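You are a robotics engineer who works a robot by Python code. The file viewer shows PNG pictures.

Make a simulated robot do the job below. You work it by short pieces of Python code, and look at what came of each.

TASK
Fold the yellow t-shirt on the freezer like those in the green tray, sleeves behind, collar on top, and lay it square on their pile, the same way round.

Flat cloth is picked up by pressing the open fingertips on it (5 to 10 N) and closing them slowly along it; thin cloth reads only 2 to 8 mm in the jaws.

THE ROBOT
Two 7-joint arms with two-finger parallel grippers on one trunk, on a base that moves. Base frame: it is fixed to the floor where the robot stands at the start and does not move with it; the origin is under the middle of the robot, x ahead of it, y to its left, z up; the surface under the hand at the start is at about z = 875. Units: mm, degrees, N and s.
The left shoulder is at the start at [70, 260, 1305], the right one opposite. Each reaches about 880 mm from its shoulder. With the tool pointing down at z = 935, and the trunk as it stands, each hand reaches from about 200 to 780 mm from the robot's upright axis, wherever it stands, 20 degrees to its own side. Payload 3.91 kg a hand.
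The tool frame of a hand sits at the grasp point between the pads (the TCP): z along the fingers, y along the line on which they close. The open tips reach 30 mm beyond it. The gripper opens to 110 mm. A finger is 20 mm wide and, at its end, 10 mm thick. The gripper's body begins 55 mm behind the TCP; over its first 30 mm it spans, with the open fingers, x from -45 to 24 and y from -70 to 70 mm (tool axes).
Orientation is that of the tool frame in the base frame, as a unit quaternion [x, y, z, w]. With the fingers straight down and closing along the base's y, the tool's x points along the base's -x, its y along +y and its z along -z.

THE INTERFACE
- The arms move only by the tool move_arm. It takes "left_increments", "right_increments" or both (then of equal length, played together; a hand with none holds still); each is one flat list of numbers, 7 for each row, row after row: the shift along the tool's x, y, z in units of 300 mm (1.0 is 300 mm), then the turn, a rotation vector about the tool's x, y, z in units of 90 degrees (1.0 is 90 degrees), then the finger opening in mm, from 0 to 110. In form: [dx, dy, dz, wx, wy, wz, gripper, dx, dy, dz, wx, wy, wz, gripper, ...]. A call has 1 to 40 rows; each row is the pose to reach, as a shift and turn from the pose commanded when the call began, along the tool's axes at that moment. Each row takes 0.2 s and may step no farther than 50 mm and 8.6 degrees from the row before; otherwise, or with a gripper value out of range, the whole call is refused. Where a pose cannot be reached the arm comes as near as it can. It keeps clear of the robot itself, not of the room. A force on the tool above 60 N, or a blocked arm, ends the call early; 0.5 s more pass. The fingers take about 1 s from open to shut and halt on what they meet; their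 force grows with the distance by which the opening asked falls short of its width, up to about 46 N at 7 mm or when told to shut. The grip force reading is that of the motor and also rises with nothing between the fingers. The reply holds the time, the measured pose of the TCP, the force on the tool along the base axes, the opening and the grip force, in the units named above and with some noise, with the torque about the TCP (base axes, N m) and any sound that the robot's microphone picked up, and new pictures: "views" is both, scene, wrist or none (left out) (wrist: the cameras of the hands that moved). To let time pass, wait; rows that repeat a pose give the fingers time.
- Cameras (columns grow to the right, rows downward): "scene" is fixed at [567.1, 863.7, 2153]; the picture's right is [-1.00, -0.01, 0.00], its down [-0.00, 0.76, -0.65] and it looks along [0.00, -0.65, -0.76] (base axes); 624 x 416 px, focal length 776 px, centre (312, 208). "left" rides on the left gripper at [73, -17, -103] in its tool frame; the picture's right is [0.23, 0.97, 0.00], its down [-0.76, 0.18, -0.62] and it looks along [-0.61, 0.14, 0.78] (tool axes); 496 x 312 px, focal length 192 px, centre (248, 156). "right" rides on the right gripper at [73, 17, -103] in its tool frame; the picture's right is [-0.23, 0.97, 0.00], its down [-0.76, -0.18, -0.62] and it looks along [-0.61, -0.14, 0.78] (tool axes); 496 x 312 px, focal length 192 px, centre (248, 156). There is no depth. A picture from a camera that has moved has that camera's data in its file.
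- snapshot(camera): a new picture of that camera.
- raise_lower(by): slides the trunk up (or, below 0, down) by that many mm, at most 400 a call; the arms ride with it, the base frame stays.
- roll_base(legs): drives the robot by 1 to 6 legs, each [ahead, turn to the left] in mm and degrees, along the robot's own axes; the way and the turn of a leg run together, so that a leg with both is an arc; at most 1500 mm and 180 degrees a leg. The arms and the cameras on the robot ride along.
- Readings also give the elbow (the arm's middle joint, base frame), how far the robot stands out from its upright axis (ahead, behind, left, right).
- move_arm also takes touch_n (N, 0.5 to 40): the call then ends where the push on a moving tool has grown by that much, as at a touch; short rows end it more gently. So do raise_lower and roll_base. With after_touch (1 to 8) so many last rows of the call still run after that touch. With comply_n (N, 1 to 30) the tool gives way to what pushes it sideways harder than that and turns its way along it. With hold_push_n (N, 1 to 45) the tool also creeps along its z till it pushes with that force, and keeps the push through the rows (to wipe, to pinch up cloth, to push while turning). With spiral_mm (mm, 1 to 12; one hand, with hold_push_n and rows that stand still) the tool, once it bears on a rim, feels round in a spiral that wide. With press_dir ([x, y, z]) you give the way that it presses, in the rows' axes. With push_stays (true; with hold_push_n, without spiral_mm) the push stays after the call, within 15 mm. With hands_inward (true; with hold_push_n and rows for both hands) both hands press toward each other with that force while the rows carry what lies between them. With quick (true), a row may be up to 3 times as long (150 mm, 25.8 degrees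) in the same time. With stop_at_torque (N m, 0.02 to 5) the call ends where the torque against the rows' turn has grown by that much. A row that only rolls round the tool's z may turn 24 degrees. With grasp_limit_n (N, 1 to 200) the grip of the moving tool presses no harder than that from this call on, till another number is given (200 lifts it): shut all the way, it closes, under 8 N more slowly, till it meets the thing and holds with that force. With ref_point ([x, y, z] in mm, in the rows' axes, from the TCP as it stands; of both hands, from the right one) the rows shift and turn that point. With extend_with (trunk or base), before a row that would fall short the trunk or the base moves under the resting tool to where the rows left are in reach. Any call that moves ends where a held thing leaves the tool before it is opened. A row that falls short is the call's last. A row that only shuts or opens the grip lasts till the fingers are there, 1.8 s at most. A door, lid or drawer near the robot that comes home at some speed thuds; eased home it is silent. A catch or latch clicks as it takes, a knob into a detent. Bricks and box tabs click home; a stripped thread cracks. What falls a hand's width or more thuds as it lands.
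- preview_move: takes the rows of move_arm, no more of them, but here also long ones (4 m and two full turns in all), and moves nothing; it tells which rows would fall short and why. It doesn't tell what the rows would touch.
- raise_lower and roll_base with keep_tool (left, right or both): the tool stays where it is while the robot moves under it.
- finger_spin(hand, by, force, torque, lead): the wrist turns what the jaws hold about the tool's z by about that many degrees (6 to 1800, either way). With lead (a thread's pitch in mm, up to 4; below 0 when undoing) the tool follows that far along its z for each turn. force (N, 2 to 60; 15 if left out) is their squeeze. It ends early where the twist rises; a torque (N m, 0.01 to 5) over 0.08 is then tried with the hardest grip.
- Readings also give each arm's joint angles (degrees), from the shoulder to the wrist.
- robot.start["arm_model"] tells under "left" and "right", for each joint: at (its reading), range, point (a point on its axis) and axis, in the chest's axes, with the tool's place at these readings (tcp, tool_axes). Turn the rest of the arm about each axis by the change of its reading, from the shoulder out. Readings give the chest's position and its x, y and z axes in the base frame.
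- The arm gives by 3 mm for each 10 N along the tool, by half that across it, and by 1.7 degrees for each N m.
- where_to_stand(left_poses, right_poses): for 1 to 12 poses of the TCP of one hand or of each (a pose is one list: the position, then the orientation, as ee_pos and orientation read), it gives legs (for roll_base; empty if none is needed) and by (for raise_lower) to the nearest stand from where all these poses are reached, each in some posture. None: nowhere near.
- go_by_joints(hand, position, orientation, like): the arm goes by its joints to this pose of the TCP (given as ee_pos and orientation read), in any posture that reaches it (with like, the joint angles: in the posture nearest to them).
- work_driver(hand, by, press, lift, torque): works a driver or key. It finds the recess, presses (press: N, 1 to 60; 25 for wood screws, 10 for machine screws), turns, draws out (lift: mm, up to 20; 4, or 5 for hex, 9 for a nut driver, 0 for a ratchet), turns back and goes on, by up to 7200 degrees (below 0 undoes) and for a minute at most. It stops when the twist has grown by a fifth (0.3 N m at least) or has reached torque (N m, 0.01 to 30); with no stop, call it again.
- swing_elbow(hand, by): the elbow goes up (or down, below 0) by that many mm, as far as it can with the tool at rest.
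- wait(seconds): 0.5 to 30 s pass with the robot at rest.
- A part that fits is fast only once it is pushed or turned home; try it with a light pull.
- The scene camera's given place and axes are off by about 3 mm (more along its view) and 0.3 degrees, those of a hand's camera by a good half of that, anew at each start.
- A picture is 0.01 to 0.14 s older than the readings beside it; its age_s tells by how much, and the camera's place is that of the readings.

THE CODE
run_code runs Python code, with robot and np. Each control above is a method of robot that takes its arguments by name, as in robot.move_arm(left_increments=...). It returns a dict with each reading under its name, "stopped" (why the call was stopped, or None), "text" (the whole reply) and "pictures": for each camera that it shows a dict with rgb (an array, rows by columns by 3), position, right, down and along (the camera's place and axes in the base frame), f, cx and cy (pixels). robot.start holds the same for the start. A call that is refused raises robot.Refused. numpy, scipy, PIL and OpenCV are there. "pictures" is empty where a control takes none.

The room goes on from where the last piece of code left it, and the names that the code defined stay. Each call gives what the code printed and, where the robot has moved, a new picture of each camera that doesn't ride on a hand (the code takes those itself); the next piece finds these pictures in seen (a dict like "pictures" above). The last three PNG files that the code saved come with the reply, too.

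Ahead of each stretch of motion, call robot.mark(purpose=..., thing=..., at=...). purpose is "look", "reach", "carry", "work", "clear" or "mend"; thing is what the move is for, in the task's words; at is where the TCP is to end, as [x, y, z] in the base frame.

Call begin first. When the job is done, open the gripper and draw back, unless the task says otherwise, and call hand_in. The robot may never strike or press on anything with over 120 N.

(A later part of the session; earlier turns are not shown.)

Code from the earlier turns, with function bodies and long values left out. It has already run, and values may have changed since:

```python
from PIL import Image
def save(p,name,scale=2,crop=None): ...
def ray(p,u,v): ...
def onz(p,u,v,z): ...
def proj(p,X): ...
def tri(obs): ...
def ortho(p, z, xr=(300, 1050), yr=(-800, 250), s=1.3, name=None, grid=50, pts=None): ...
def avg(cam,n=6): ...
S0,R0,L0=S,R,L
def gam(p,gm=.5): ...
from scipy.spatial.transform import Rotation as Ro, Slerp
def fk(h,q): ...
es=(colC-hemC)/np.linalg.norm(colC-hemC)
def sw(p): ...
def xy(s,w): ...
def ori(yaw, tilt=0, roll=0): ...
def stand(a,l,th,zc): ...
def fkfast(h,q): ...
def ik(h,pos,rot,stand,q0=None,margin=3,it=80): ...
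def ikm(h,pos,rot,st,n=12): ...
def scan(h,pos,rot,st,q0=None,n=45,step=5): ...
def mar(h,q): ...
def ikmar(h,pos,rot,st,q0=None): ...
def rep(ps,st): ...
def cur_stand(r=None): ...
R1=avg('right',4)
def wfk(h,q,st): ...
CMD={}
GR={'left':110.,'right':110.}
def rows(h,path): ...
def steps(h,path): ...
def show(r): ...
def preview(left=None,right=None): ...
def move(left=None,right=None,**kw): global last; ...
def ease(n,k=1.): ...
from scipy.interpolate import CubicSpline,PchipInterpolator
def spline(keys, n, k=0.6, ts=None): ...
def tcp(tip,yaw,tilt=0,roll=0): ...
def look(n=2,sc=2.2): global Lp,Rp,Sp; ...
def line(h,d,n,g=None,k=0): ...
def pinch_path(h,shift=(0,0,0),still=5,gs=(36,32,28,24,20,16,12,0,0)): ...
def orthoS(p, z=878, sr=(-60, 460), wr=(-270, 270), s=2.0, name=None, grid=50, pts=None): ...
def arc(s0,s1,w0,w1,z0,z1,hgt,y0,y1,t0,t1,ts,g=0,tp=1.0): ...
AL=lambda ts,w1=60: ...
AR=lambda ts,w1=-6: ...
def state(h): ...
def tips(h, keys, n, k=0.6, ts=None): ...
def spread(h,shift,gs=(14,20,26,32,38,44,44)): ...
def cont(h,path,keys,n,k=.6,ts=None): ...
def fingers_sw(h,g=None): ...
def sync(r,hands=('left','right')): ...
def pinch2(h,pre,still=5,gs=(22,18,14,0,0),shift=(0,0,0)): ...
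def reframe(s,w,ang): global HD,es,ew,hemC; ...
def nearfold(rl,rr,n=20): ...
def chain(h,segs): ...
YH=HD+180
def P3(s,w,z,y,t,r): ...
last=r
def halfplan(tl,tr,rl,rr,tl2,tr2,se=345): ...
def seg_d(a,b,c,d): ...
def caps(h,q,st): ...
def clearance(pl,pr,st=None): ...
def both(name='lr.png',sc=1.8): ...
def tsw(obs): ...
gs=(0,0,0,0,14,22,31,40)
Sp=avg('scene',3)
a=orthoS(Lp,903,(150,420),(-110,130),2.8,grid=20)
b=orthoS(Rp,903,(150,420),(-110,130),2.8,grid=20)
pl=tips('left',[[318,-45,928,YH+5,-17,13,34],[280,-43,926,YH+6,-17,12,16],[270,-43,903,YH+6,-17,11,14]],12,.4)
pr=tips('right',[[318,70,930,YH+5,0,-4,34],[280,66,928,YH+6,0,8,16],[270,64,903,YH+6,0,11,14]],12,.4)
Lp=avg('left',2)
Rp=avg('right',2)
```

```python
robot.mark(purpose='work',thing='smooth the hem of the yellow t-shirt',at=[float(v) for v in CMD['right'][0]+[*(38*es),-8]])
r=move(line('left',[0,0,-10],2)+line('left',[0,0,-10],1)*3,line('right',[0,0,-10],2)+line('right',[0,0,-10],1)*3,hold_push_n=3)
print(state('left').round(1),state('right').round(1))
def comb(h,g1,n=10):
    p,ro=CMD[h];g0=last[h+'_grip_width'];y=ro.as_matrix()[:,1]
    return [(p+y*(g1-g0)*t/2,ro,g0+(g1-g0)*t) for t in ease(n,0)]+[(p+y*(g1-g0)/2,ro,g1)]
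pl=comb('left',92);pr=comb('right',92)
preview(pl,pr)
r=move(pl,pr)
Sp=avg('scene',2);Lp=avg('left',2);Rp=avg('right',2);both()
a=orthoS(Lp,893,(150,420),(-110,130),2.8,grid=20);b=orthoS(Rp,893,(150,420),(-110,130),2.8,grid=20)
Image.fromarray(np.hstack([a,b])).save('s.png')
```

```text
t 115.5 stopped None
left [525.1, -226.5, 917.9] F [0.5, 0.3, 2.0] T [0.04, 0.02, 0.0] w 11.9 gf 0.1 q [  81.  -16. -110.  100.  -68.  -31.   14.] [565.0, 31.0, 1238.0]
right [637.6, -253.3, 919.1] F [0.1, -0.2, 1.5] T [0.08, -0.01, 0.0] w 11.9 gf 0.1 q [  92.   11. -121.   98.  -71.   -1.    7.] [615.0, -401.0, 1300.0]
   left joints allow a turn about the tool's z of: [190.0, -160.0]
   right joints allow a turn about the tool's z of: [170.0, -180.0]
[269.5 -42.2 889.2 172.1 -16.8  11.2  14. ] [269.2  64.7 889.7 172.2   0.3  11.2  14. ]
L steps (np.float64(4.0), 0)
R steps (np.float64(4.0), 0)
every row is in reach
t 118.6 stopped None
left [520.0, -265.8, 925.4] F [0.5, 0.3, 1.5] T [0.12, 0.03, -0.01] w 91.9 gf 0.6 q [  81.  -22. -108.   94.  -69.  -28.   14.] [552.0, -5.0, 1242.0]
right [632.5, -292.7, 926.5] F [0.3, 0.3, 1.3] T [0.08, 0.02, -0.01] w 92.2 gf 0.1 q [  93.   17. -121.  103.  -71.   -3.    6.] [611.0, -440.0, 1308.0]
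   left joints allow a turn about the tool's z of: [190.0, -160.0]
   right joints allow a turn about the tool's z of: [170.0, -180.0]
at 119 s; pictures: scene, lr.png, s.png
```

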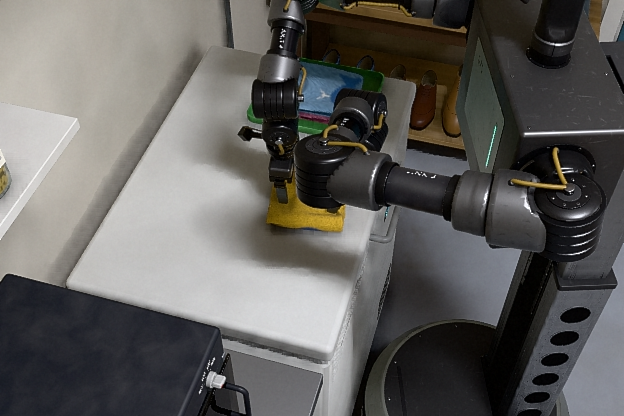

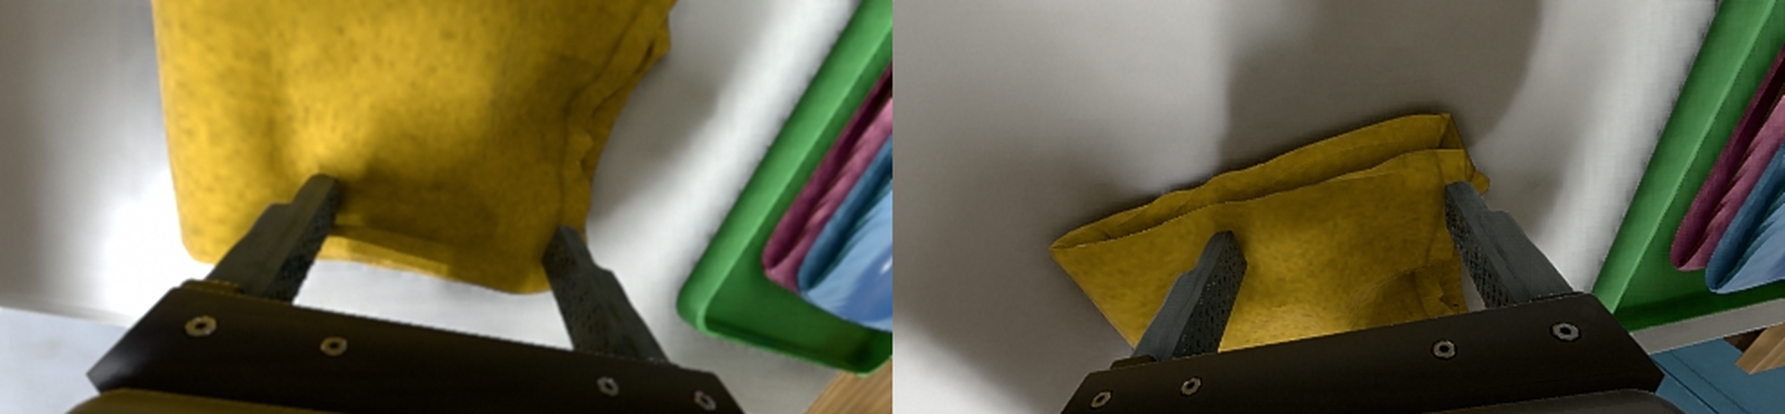

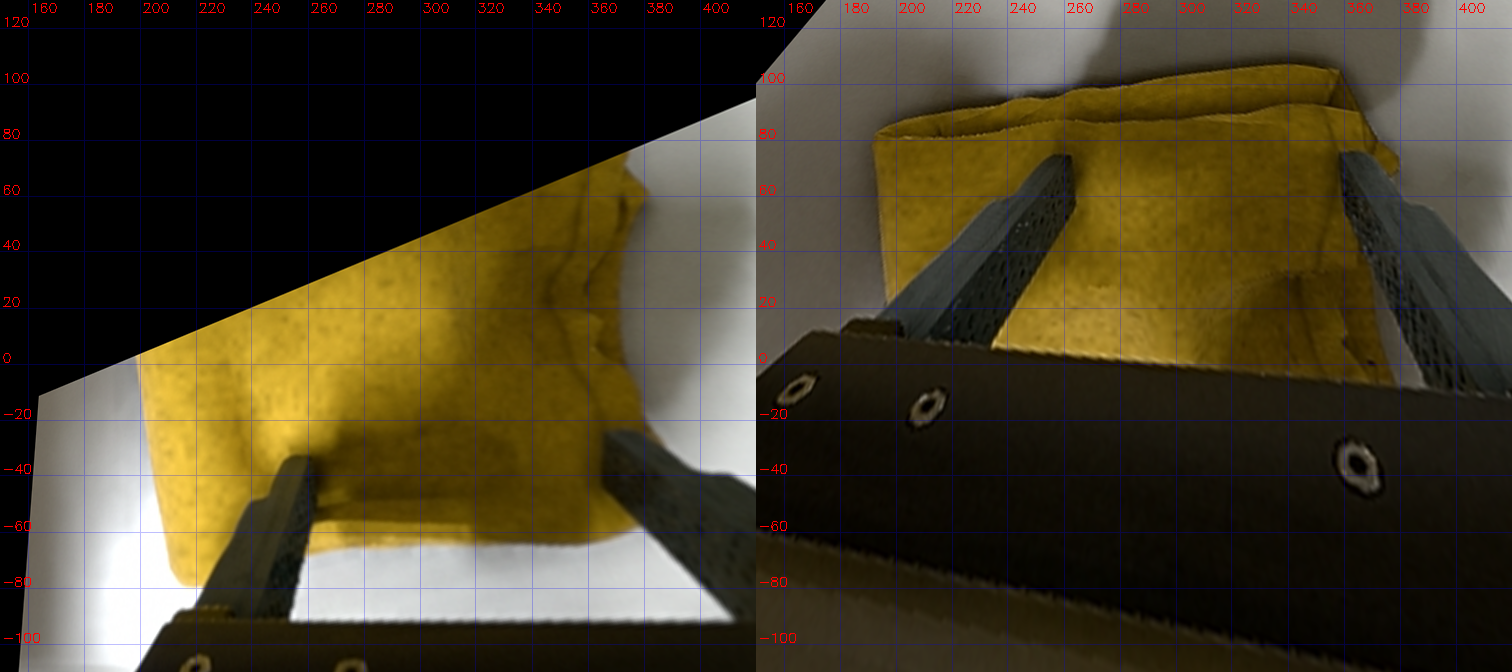

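```python
k=2.5
cl=tri([(S0,235+322/8,45+408/8),(R0,645/3,457/3),(R1,620/k,222/k)]);print('collar L',cl)
cr=tri([(S0,235+410/8,45+203/8),(R1,508/k,222/k)]);print('collar R',cr)
print('shoulder R',tri([(S0,235+520/8,45+133/8),(R1,453/k,188/k)]))
print('star',tri([(S0,235+706/8,45+404/8),(R0,591/3,338/3),(R1,584/k,56/k)]))
print('near R',tri([(S0,235+1022/8,45+250/8),(R0,437/3,226/3)]))
print('near L',tri([(S0,235+905/8,45+585/8),(R0,668/3,232/3)]))
ims=[ortho(p,908,(420,700),(-730,-460),2.0,grid=20) for p in (S0,R0,R1)]
Image.fromarray(np.hstack(ims)).save('o1.png')
```

```text
collar L (array([ 668.8, -570.8,  908.2]), [array([-2.1, -1.1]), array([-0.7, -0.7]), array([ 0.9, -2. ])])
collar R (array([ 643.8, -662.5,  911.4]), [array([-1.7, -0.7]), array([-0.2, -2.3])])
shoulder R (array([ 608.8, -694.9,  912.1]), [array([-1.2, -0.4]), array([-0.3, -1.8])])
star (array([ 551.8, -569.8,  909.7]), [array([-1.7, -0.6]), array([ 0.4, -0.8]), array([-0.6, -2.1])])
near R (array([ 451.4, -637.1,  913.3]), [array([-0.7, -0.4]), array([-0. , -1.1])])
near L (array([ 491.2, -490.4,  908.3]), [array([-0.7, -0.3]), array([ 0.1, -1.1])])
at 119 s; pictures: o1.png
```

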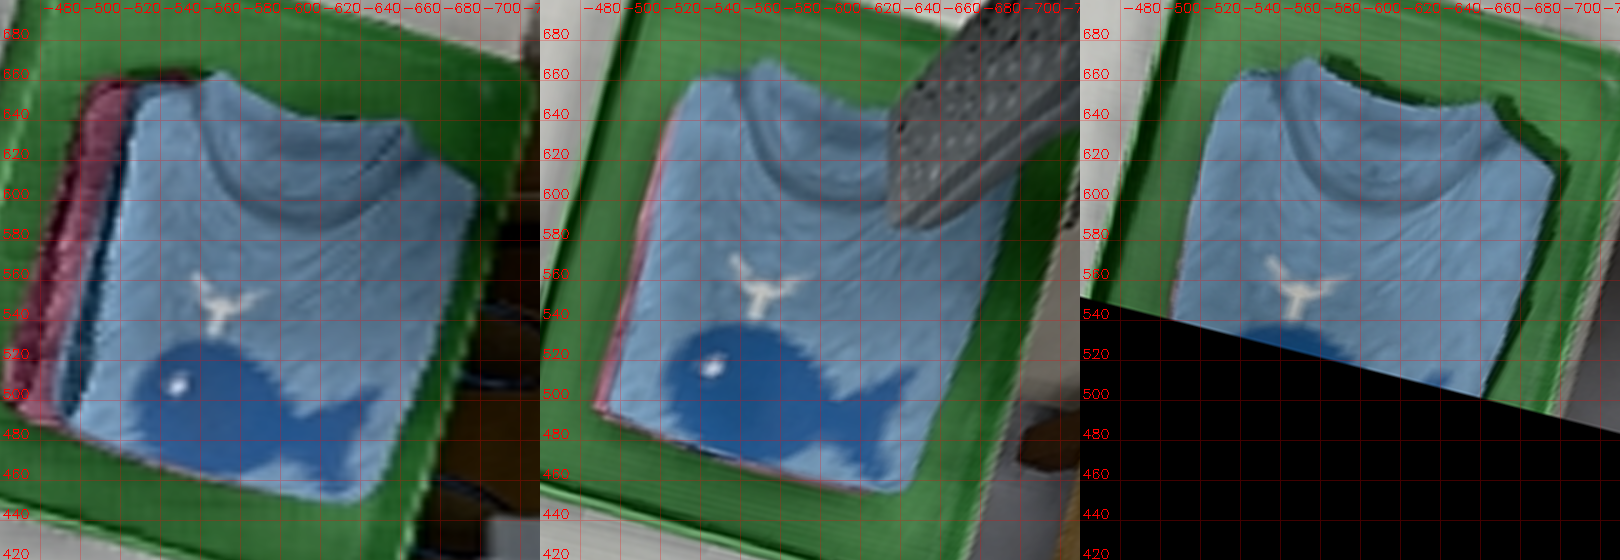

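```python
pc=np.array([563.,-592.]);PH=-14.8;pu=np.array([np.cos(np.radians(PH)),np.sin(np.radians(PH))]);pv=np.array([-pu[1],pu[0]])
reframe(197,-1.5,7.0);YH=HD+180
print(state('left').round(1),state('right').round(1))
st0=cur_stand()
def PP(u,v,z,y,t,r): return tcp([*(pc+u*pu+v*pv),z],y,t,r),ori(y,t,r)
YP=PH+90
for th in [-35,-42,-50,-57]:
    st=(st0[0],st0[1],th,st0[3]);o=[]
    for (u,z,rl) in [(70,1115,-20),(70,1090,-35),(0,1040,-40),(-85,930,-45),(-120,945,-45)]:
        a=ikmar('left',*PP(u,60,z,YP,-12,rl),st);b=ikmar('right',*PP(u,-60,z,YP,3,rl),st)
        o.append((int(a[1]),int(b[1]),int(a[0][6]),int(b[0][6])))
    print(th,o)
for tl,tr in [(-17,0),(-12,3),(-10,5)]:
    pl=tips('left',[[100,-52,925,YH,-16,11,70],[30,-58,915,YH,tl,10,36],[12,-60,880,YH,tl,10,34],[20,-60,880,YH,tl,24,10]],12,0)
    pr=tips('right',[[100,56,925,YH,0,11,70],[30,60,915,YH,tr,10,36],[12,60,880,YH,tr,10,34],[20,60,880,YH,tr,24,10]],12,0)
    preview(pl,pr);print(min(clearance(pl,pr)))
```

```text
frame [ 590.  -172.9] -7.1
[106.3 -49.8 896.9 172.1 -16.8  11.2  92. ] [119.   56.4 897.4 172.2   0.3  11.2  92. ]
-35 [(11, 27, -89, 39), (10, 35, -80, 38), (4, 33, -61, 35), (-6, 25, -49, -3), (-10, 18, -40, 2)]
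-42 [(20, 27, -75, 33), (16, 37, -66, 35), (8, 41, -49, 34), (-4, 31, -34, -4), (-8, 24, -28, 1)]
-50 [(24, 17, -65, 25), (19, 32, -55, 27), (12, 41, -38, 30), (-1, 39, -20, -3), (-5, 31, -15, 0)]
-57 [(21, 3, -60, 44), (16, 21, -49, 14), (14, 36, -29, 22), (0, 45, -10, 0), (-3, 37, -5, 0)]
L steps (np.float64(30.8), np.float64(6.7))
R steps (np.float64(29.4), np.float64(6.7))
every row is in reach
(10, 'cam', 'hand')
L steps (np.float64(30.8), np.float64(6.7))
R steps (np.float64(29.5), np.float64(6.7))
every row is in reach
(10, 'cam', 'hand')
L steps (np.float64(30.8), np.float64(6.7))
R steps (np.float64(29.5), np.float64(6.7))
every row is in reach
(10, 'cam', 'hand')
at 119 s; pictures: scene
```

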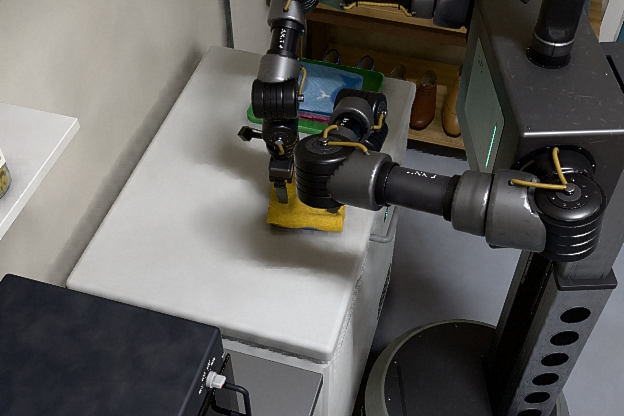

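```python
pl=tips('left',[[103,-53,922,YH,-17,11,80],[40,-59,925,YH,-15,10,42],[12,-60,906,YH,-12,10,34]],14,.5,ts=[0,.28,.7,1])
pr=tips('right',[[114,58,924,YH,1,11,80],[42,61,926,YH,3,10,42],[12,60,906,YH,3,10,34]],14,.5,ts=[0,.28,.7,1])
preview(pl,pr);print([c[0] for c in clearance(pl,pr)])
robot.mark(purpose='reach',thing='folded edge of the yellow t-shirt',at=[float(v) for v in pr[-1][0]])
r=move(pl,pr)
Sp=avg('scene',3);Lp=avg('left',3);Rp=avg('right',3);both()
a=orthoS(Lp,887,(-50,220),(-120,120),2.8,grid=20,pts=fingers_sw('left'));b=orthoS(Rp,887,(-50,220),(-120,120),2.8,grid=20,pts=fingers_sw('right'))
Image.fromarray(np.hstack([a,b])).save('s.png')
```

```text
L steps (np.float64(17.6), np.float64(0.7))
R steps (np.float64(19.9), np.float64(0.7))
every row is in reach
[16, 17, 19, 21, 22, 24, 27, 28, 28, 26, 25, 23, 21, 19]
t 121.7 stopped None
left [524.0, -171.8, 934.8] F [0.3, -0.2, 0.1] T [0.02, 0.05, 0.0] w 35.1 gf 0.1 q [  85.   -9. -110.  109.  -67.  -25.   17.] [580.0, 76.0, 1264.0]
right [651.0, -188.4, 935.3] F [0.0, -0.4, 0.0] T [0.06, 0.0, 0.0] w 35.4 gf 0.0 q [  94.    2. -121.   88.  -69.    9.    5.] [615.0, -342.0, 1315.0]
   left joints allow a turn about the tool's z of: [200.0, -160.0]
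   right joints allow a turn about the tool's z of: [170.0, -190.0]
at 122 s; pictures: scene, lr.png, s.png
```

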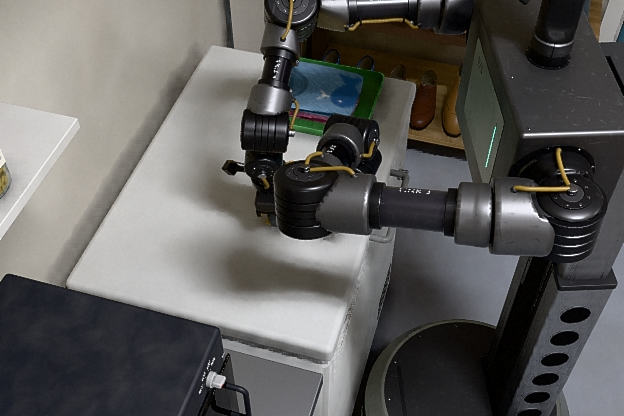

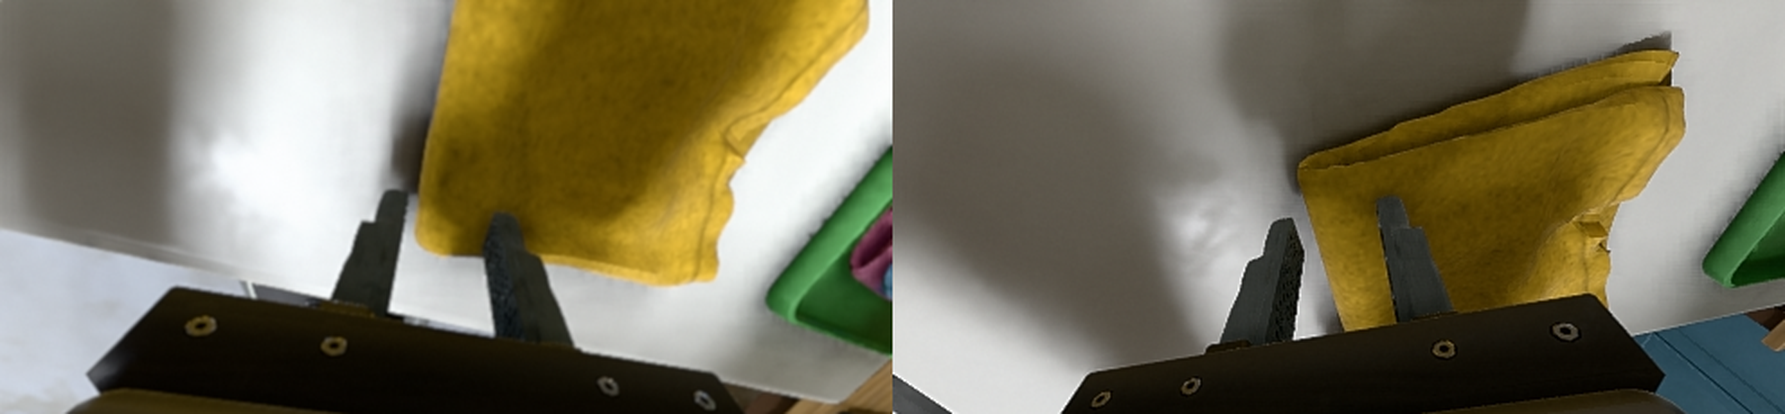

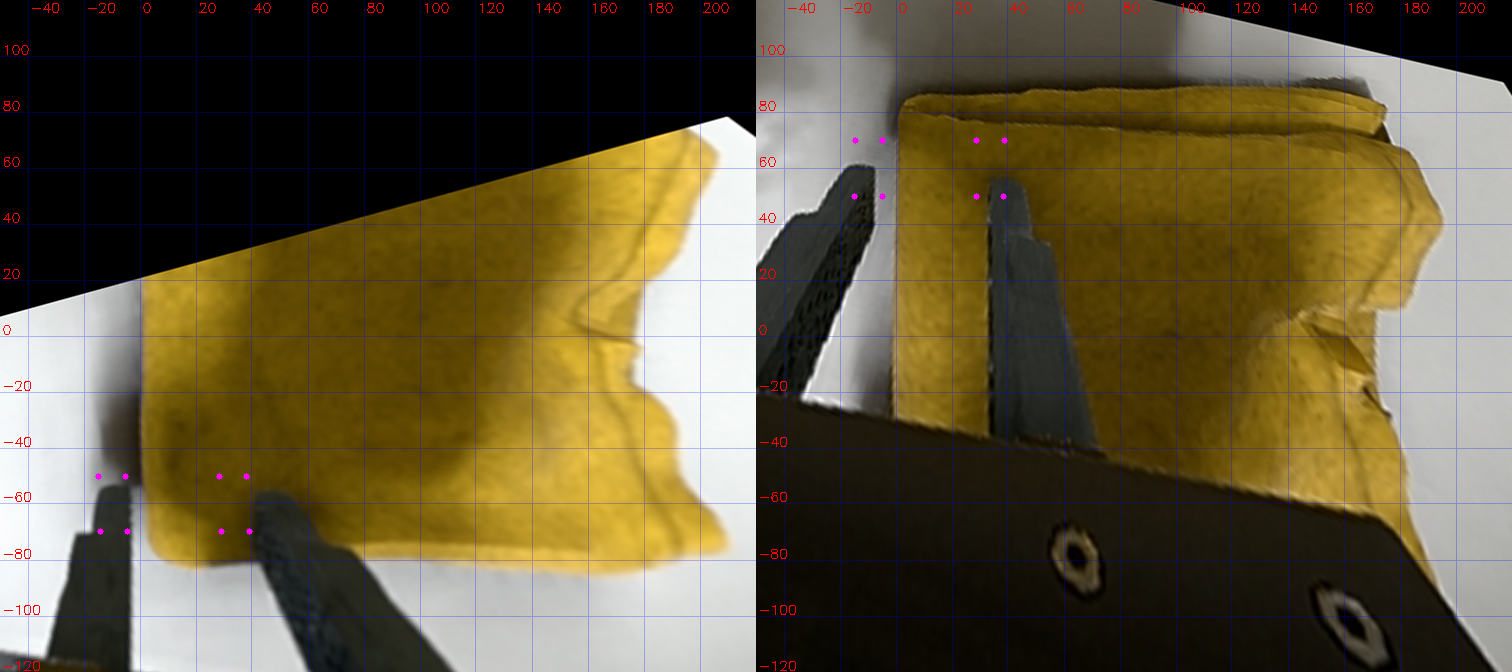

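```python
robot.mark(purpose='reach',thing='folded edge of the yellow t-shirt',at=[float(v) for v in CMD['right'][0]+[0,0,-24]])
def down(h,dz,n=3,still=4,ds=0):
    p=line(h,[*(ds*es),dz],n);return p+[p[-1]]*still
r=move(down('left',-19),down('right',-19),hold_push_n=5)
print(state('left').round(1),state('right').round(1))
def corners(h):
    ro=Ro.from_quat(last[h+'_orientation']);M=ro.as_matrix();p=np.array(last[h+'_ee_pos'])+30*M[:,2];g=last[h+'_grip_width']
    return {nm:round(min((p+yy*M[:,1]+xx*M[:,0])[2] for xx in(-10,10)),1) for nm,yy in [('outer',-g/2-7),('outer pad',-g/2),('inner pad',g/2)]}
print(corners('left'),corners('right'))
Lp=avg('left',2);Rp=avg('right',2);both()
```

```text
t 123.4 stopped None
left [524.5, -173.0, 911.4] F [0.5, 0.6, 4.9] T [-0.06, 0.09, -0.01] w 35.1 gf 0.0 q [  82.   -9. -112.  106.  -65.  -27.   13.] [578.0, 77.0, 1244.0]
right [649.9, -188.8, 909.9] F [0.3, -0.2, 4.1] T [-0.02, -0.01, 0.01] w 35.4 gf 0.1 q [  91.    2. -123.   86.  -67.    7.    4.] [615.0, -338.0, 1296.0]
   left joints allow a turn about the tool's z of: [190.0, -160.0]
   right joints allow a turn about the tool's z of: [170.0, -180.0]
[ 13.5 -58.7 881.1 172.9 -11.9  10.1  34. ] [ 13.7  59.8 879.2 173.1   3.   10.1  34. ]
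{'outer': np.float64(876.2), 'outer pad': np.float64(877.4), 'inner pad': np.float64(883.6)} {'outer': np.float64(875.6), 'outer pad': np.float64(876.8), 'inner pad': np.float64(883.0)}
at 123 s; pictures: scene, lr.png
```

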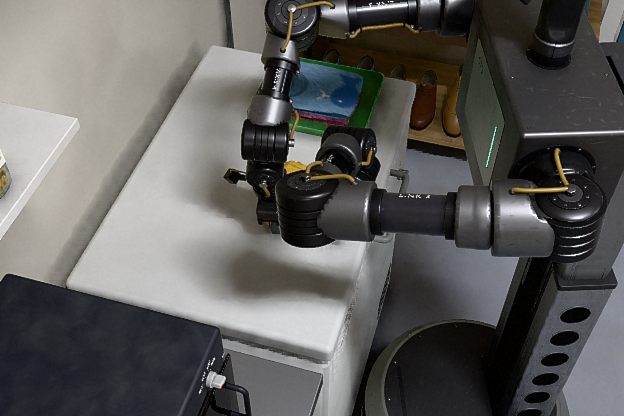

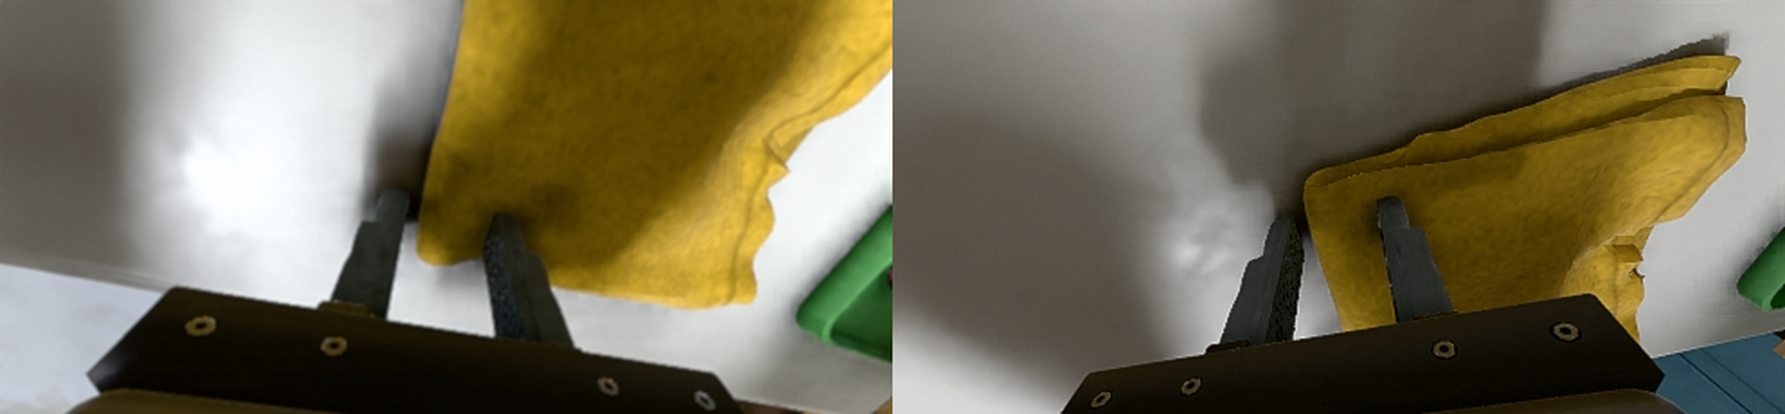

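```python
def scoop(h):
    s=state(h);p,ro=CMD[h];M=ro.as_matrix();g0=35.
    Pi=p+30*M[:,2]+g0/2*M[:,1];out=[]
    for gc,g in [(31,31),(27,27),(23,23),(19,19),(15,15),(12,12),(0,10),(0,10),(0,10)]:
        rl=min(23,s[5]+np.degrees(np.arcsin(7.4/(g+7))-np.arcsin(7.4/42)))
        r2=ori(s[3],s[4],rl);M2=r2.as_matrix()
        out.append((Pi-30*M2[:,2]-g/2*M2[:,1],r2,gc))
    return out
pl,pr=scoop('left'),scoop('right');preview(pl,pr);print(min(clearance(pl,pr)))
robot.mark(purpose='work',thing='grip the folded edge of the yellow t-shirt',at=[float(v) for v in pr[-1][0]])
r=move(pl,pr,hold_push_n=6)
print(state('left').round(1),state('right').round(1));print(corners('left'),corners('right'))
Lp=avg('left',3);Rp=avg('right',3)
save(Lp,'l.png',4,(150,0,440,200));save(Rp,'r.png',4,(160,20,496,220))
```

```text
L steps (np.float64(1.5), np.float64(3.3))
R steps (np.float64(1.5), np.float64(3.3))
every row is in reach
(17, 'cam', 'hand')
t 125.5 stopped None
left [524.1, -178.6, 911.1] F [1.8, 0.1, 6.1] T [-0.06, 0.01, 0.0] w 8.1 gf 23.5 q [  78.    1. -110.  110.  -52.  -33.    1.] [578.0, 140.0, 1214.0]
right [649.3, -194.2, 910.5] F [0.5, -0.2, 6.0] T [-0.05, 0.02, -0.01] w 7.5 gf 18.0 q [  90.   -8. -128.   76.  -76.   14.    2.] [604.0, -277.0, 1288.0]
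   left joints allow a turn about the tool's z of: [190.0, -180.0]
   right joints allow a turn about the tool's z of: [170.0, -180.0]
[ 25.6 -58.5 882.5 172.8 -12.3  22.9   0. ] [ 25.8  59.9 881.2 173.    2.8  22.9   0. ]
{'outer': np.float64(877.8), 'outer pad': np.float64(880.6), 'inner pad': np.float64(883.7)} {'outer': np.float64(878.3), 'outer pad': np.float64(881.0), 'inner pad': np.float64(883.9)}
at 125 s; pictures: scene, l.png, r.png
```

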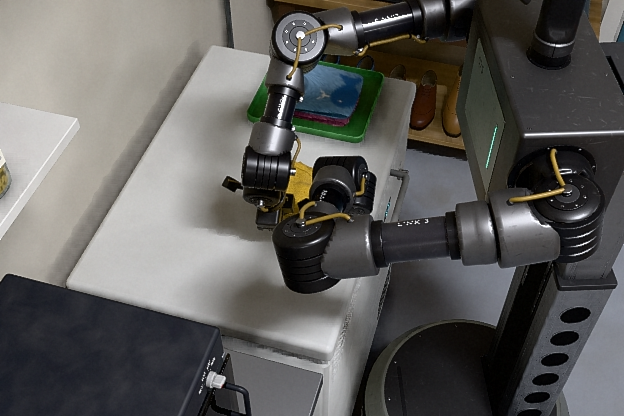

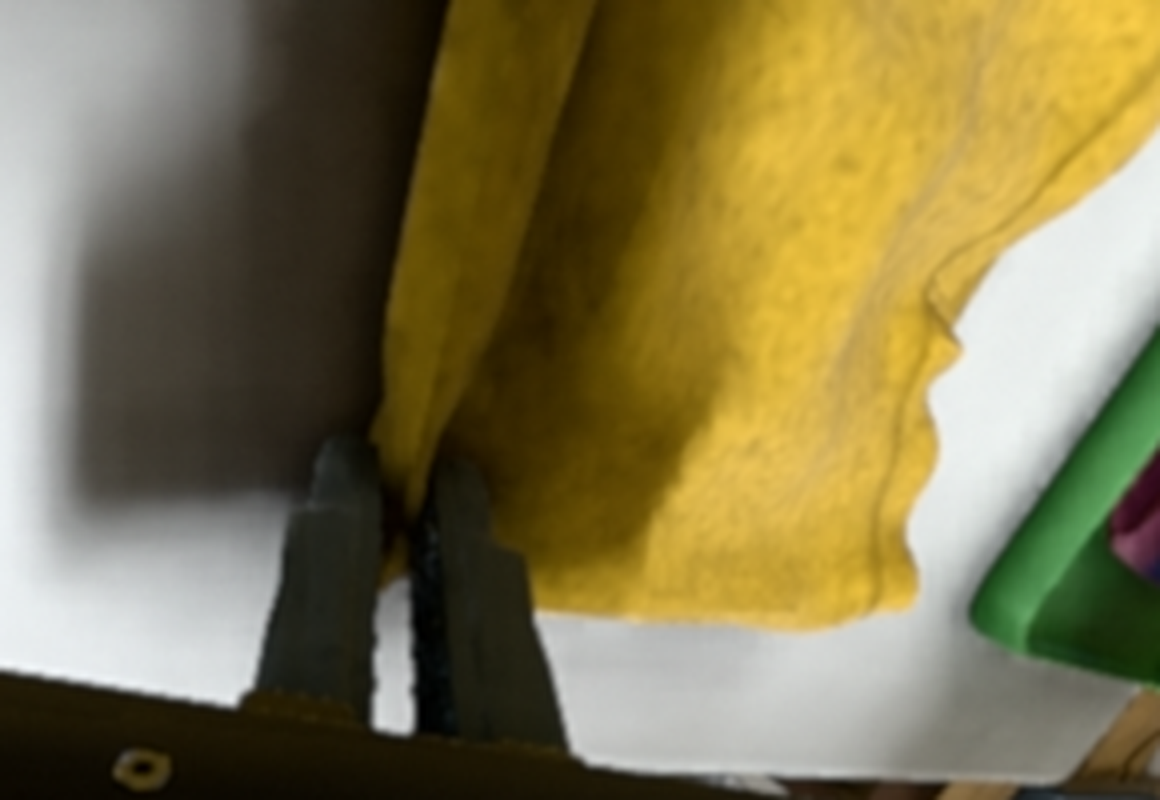

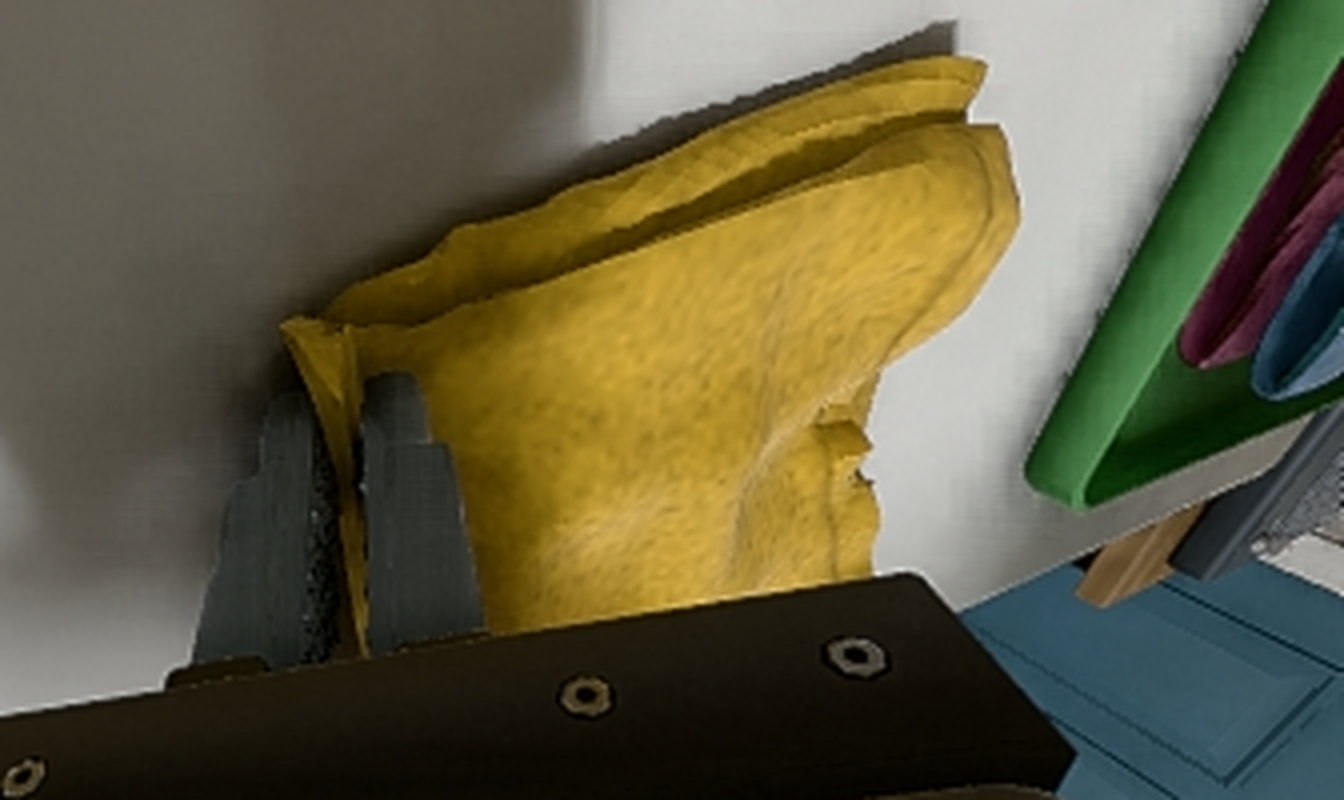

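```python
def pairstate():
    a=state('left');b=state('right');A=xy(a[0],a[1]);B=xy(b[0],b[1]);d=B-A
    return np.array([*((A+B)/2),(a[2]+b[2])/2,(np.degrees(np.arctan2(d[1],d[0]))+180)%360,a[4],b[4],a[5],b[5],np.linalg.norm(d)/2,GR['left']])
def pair(keys,n,k=.5,ts=None):
    # keys: x,y,z(tips' middle),yaw,tiltL,tiltR,rollL,rollR,half span,grip
    K=np.array([pairstate()]+list(keys),float)
    if ts is None: ts=np.linspace(0,1,len(K))
    V=PchipInterpolator(ts,K)(ease(n,k));pl=[];pr=[]
    for v in V:
        d=np.array([np.cos(np.radians(v[3])),np.sin(np.radians(v[3]))])*v[8]
        pl.append((tcp([*(v[:2]+d),v[2]],v[3],v[4],v[6]),ori(v[3],v[4],v[6]),v[9]))
        pr.append((tcp([*(v[:2]-d),v[2]],v[3],v[5],v[7]),ori(v[3],v[5],v[7]),v[9]))
    return pl,pr
ps=pairstate();print(ps.round(1));hs=ps[8]
pl,pr=pair([[588,-196,930,172,-13,3,20,20,hs,0],[612,-168,1000,163,-13,3,10,10,hs,0],[672,-108,1070,146,-13,3,0,0,hs,0],[735,-45,1112,131,-13,3,-10,-10,hs,0]],26)
preview(pl,pr);print([c[0] for c in clearance(pl,pr)])
```

```text
[ 587.6 -198.5  881.9  172.8  -12.3    2.8   22.9   22.9   59.2    0. ]
L steps (np.float64(25.2), np.float64(4.0))
R steps (np.float64(19.7), np.float64(4.0))
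every row is in reach
[18, 19, 19, 19, 20, 20, 20, 20, 20, 20, 20, 20, 20, 20, 20, 20, 20, 20, 20, 20, 20, 21, 21, 21, 21, 20]
at 125 s; pictures: scene
```

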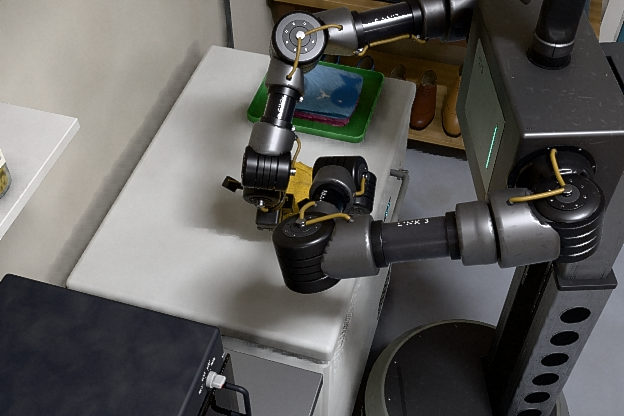

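```python
robot.mark(purpose='carry',thing='folded yellow t-shirt',at=[float(v) for v in pr[-1][0]])
r=move(pl,pr)
Sp=avg('scene',3);Lp=avg('left',2);Rp=avg('right',2);both()
save(gam(Sp,.8),'s.png',6,(130,110,350,320))
```

```text
t 131.2 stopped None
left [688.8, -0.1, 1140.2] F [0.5, -0.3, -0.8] T [-0.02, 0.04, 0.04] w 7.0 gf 19.2 q [ 116.   15. -109.  106.  -68.    4.  -52.] [547.0, 231.0, 1455.0]
right [772.2, -95.5, 1139.7] F [-0.3, 0.2, -0.2] T [-0.01, -0.01, 0.04] w 6.7 gf 15.5 q [ 110.   -0. -110.   68.  -67.   24.   34.] [594.0, -325.0, 1422.0]
   left joints allow a turn about the tool's z of: [130.0, -220.0]
   right joints allow a turn about the tool's z of: [140.0, -230.0]
at 135 s; pictures: scene, lr.png, s.png
```

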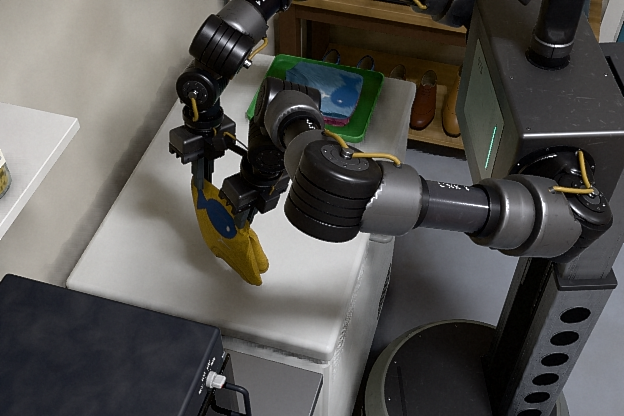

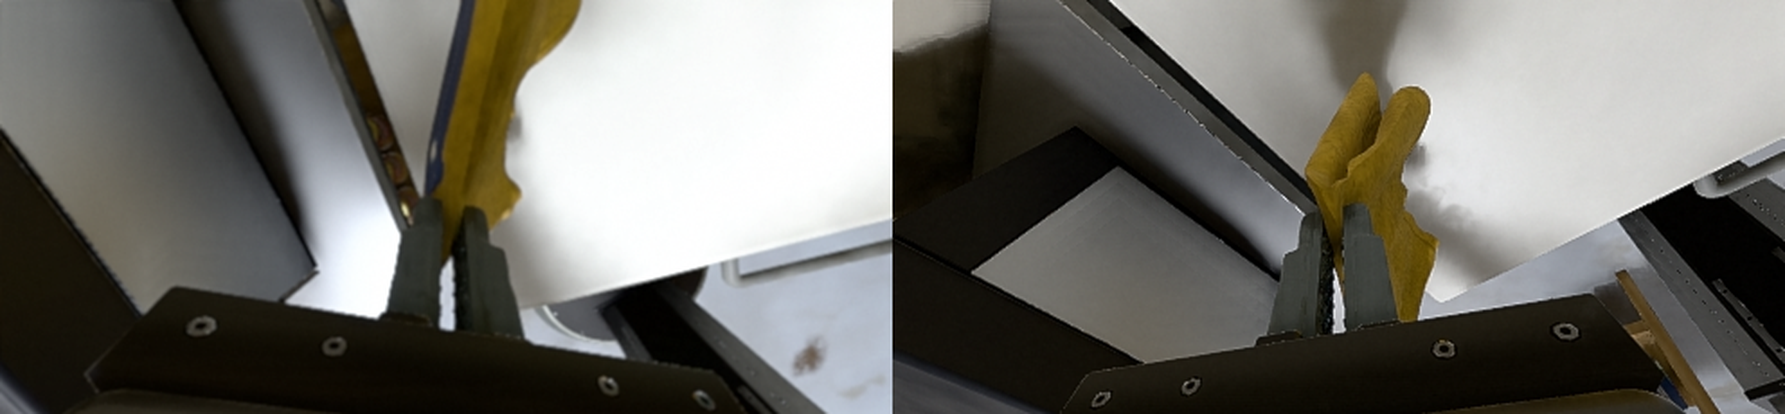

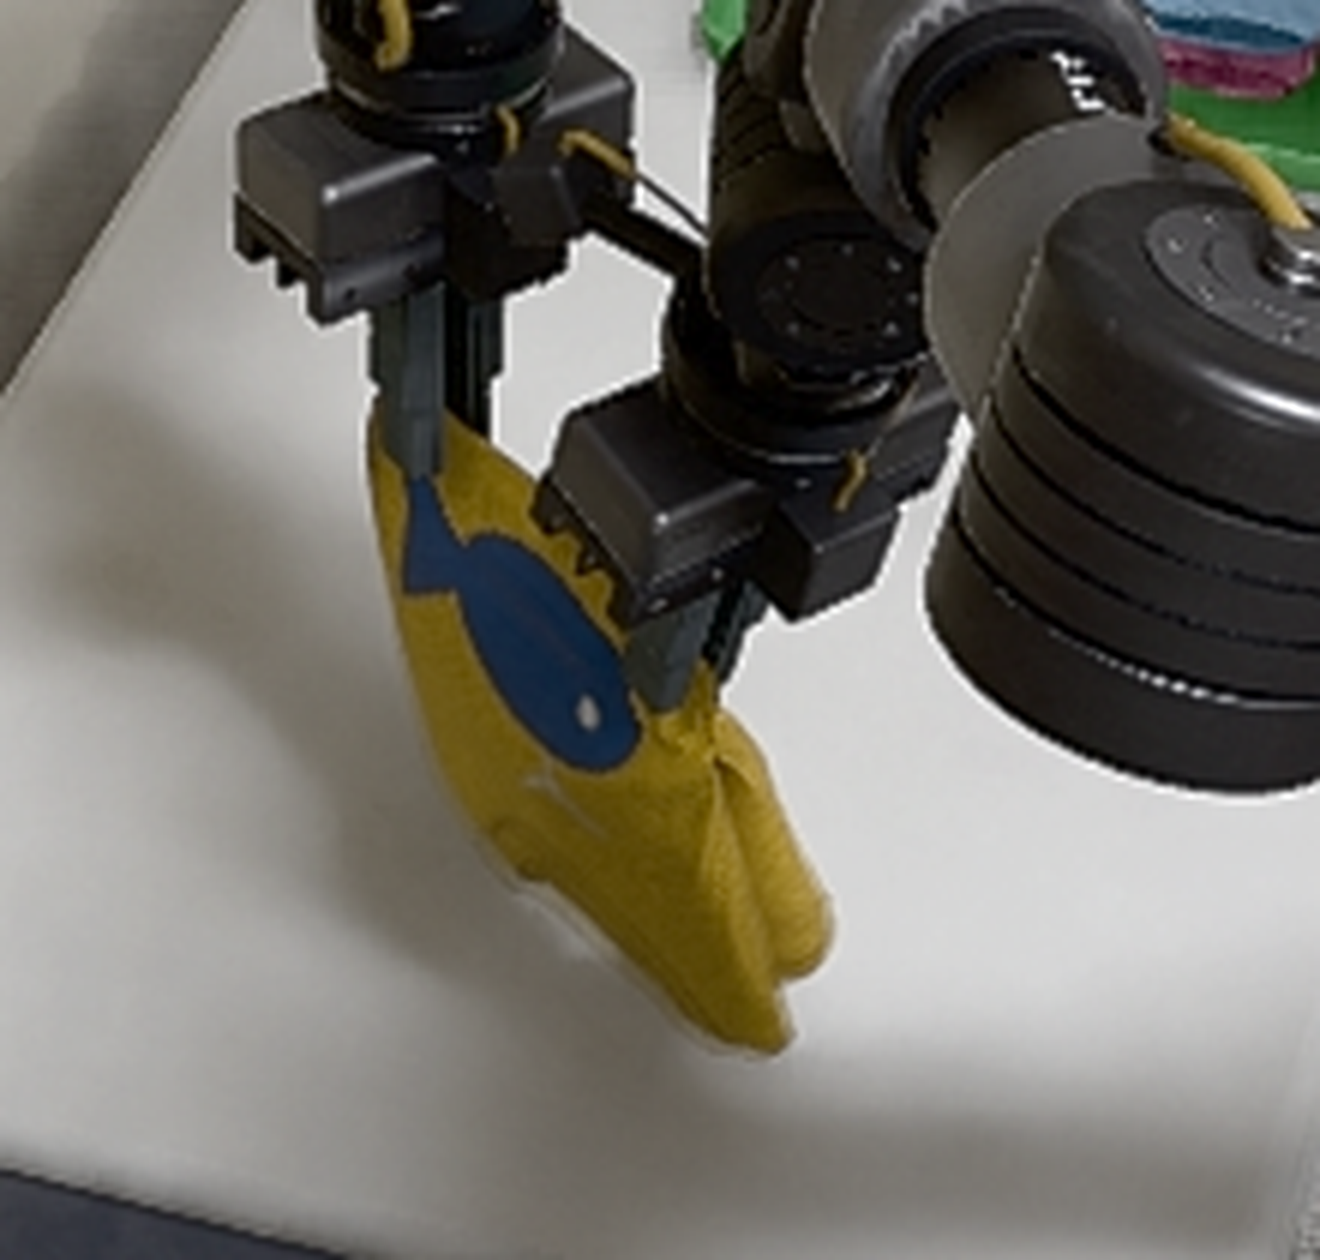

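```python
robot.mark(purpose='carry',thing='folded yellow t-shirt to the pile in the green tray',at=[*map(float,pc-30*pu-35*pv),1140.])
r=robot.roll_base(legs=[[0,-56]]);last=r;sync(r);show(r);print(cur_stand())
Sp=avg('scene',1);Lp=avg('left',1);Rp=avg('right',1);both()
save(gam(Sp,.8),'s.png',6,(200,0,420,180))
hemC=pc.copy();es=pu.copy();ew=pv.copy()   # from here on the frame is the pile's: s=u, w=v
ps=pairstate();print(ps.round(1),sw(ps[:2]))
```

```text
t 138.7 stopped None
left [543.0, -504.2, 1140.0] F [-0.1, -0.6, -0.2] T [0.03, 0.01, 0.06] w 7.0 gf 17.9 q [ 115.   15. -109.  106.  -68.    4.  -52.] [661.0, -260.0, 1454.0]
right [507.3, -626.2, 1139.8] F [0.2, 0.5, -0.1] T [-0.02, 0.03, 0.05] w 6.7 gf 14.9 q [ 110.   -0. -110.   68.  -67.   24.   34.] [217.0, -601.0, 1422.0]
(154.3, -117.3, np.float64(-54.26582854159525), 1303.2)
[ 529.4 -569.  1110.7   73.7  -12.7    3.2  -10.1  -10.    59.4    0. ] [-38.4  13.6]
at 141 s; pictures: scene, lr.png, s.png
```

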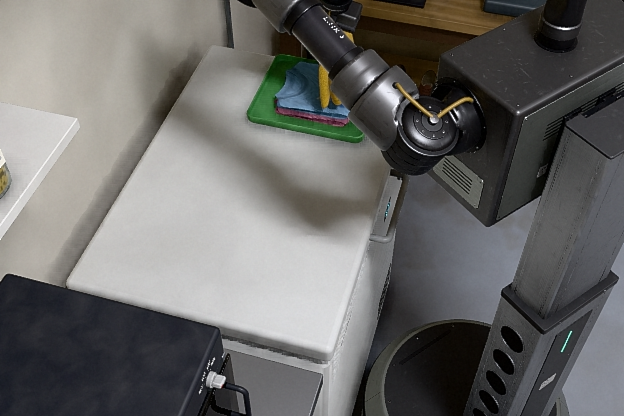

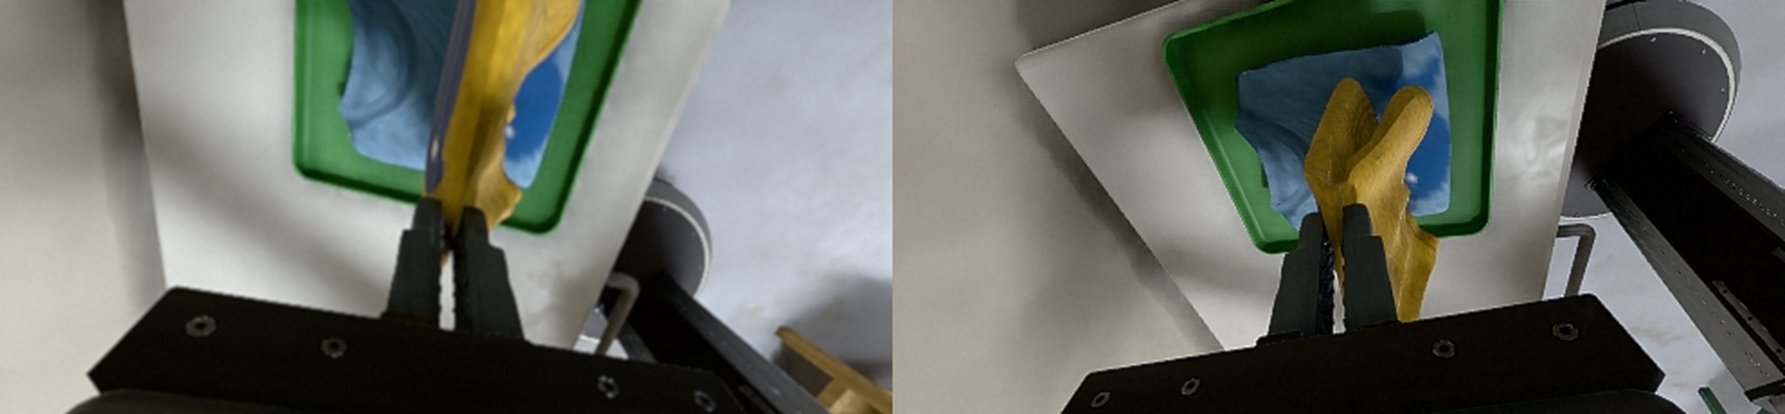

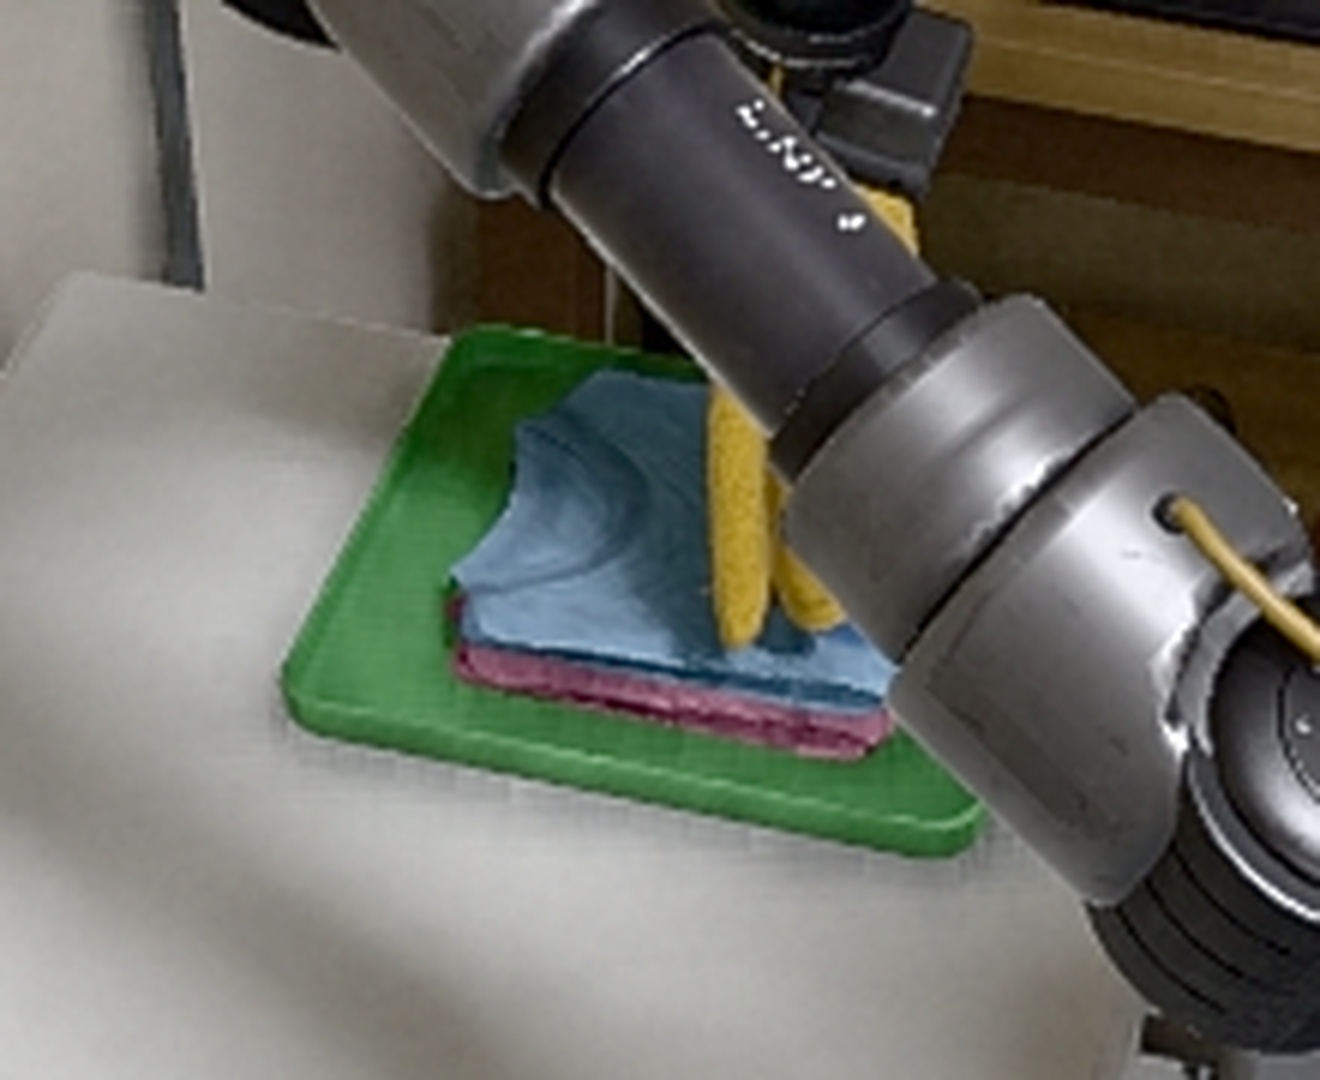

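```python
def onplane(p,u,v,n,d):
    o,dd=ray(p,u,v);n=np.r_[n,0];X=o+dd*(d-o@n)/(dd@n);return sw(X),round(X[2],1)
for vv in (90,100):
    print('shoulder end',onplane(Sp,200+737/6,650/6,pv,pc@pv+vv),'hem end',onplane(Sp,200+820/6,630/6,pv,pc@pv+vv))
for vv in (-65,-75):
    print('R shoulder',onplane(Rp,1348/1.8-496,80/1.8,pv,pc@pv+vv),'R hem',onplane(Rp,1415/1.8-496,88/1.8,pv,pc@pv+vv))
a=orthoS(Lp,910,(-150,150),(-140,140),2.4,grid=20);b=orthoS(Rp,910,(-150,150),(-140,140),2.4,grid=20)
Image.fromarray(np.hstack([a,b])).save('s.png')
a=orthoS(R0,910,(-150,150),(-140,140),2.4,grid=20);b=orthoS(R1,910,(-150,150),(-140,140),2.4,grid=20)
Image.fromarray(np.hstack([a,b])).save('o1.png')
```

```text
shoulder end (array([-38.1,  90. ]), np.float64(933.3)) hem end (array([-70.9,  90. ]), np.float64(951.2))
shoulder end (array([-40.6, 100. ]), np.float64(942.5)) hem end (array([-73.2, 100. ]), np.float64(960.3))
R shoulder (array([-25.3, -65. ]), np.float64(942.6)) R hem (array([-75.1, -65. ]), np.float64(1005.6))
R shoulder (array([-34.7, -75. ]), np.float64(991.5)) R hem (array([-76.2, -75. ]), np.float64(1043.9))
at 141 s; pictures: s.png, o1.png
```

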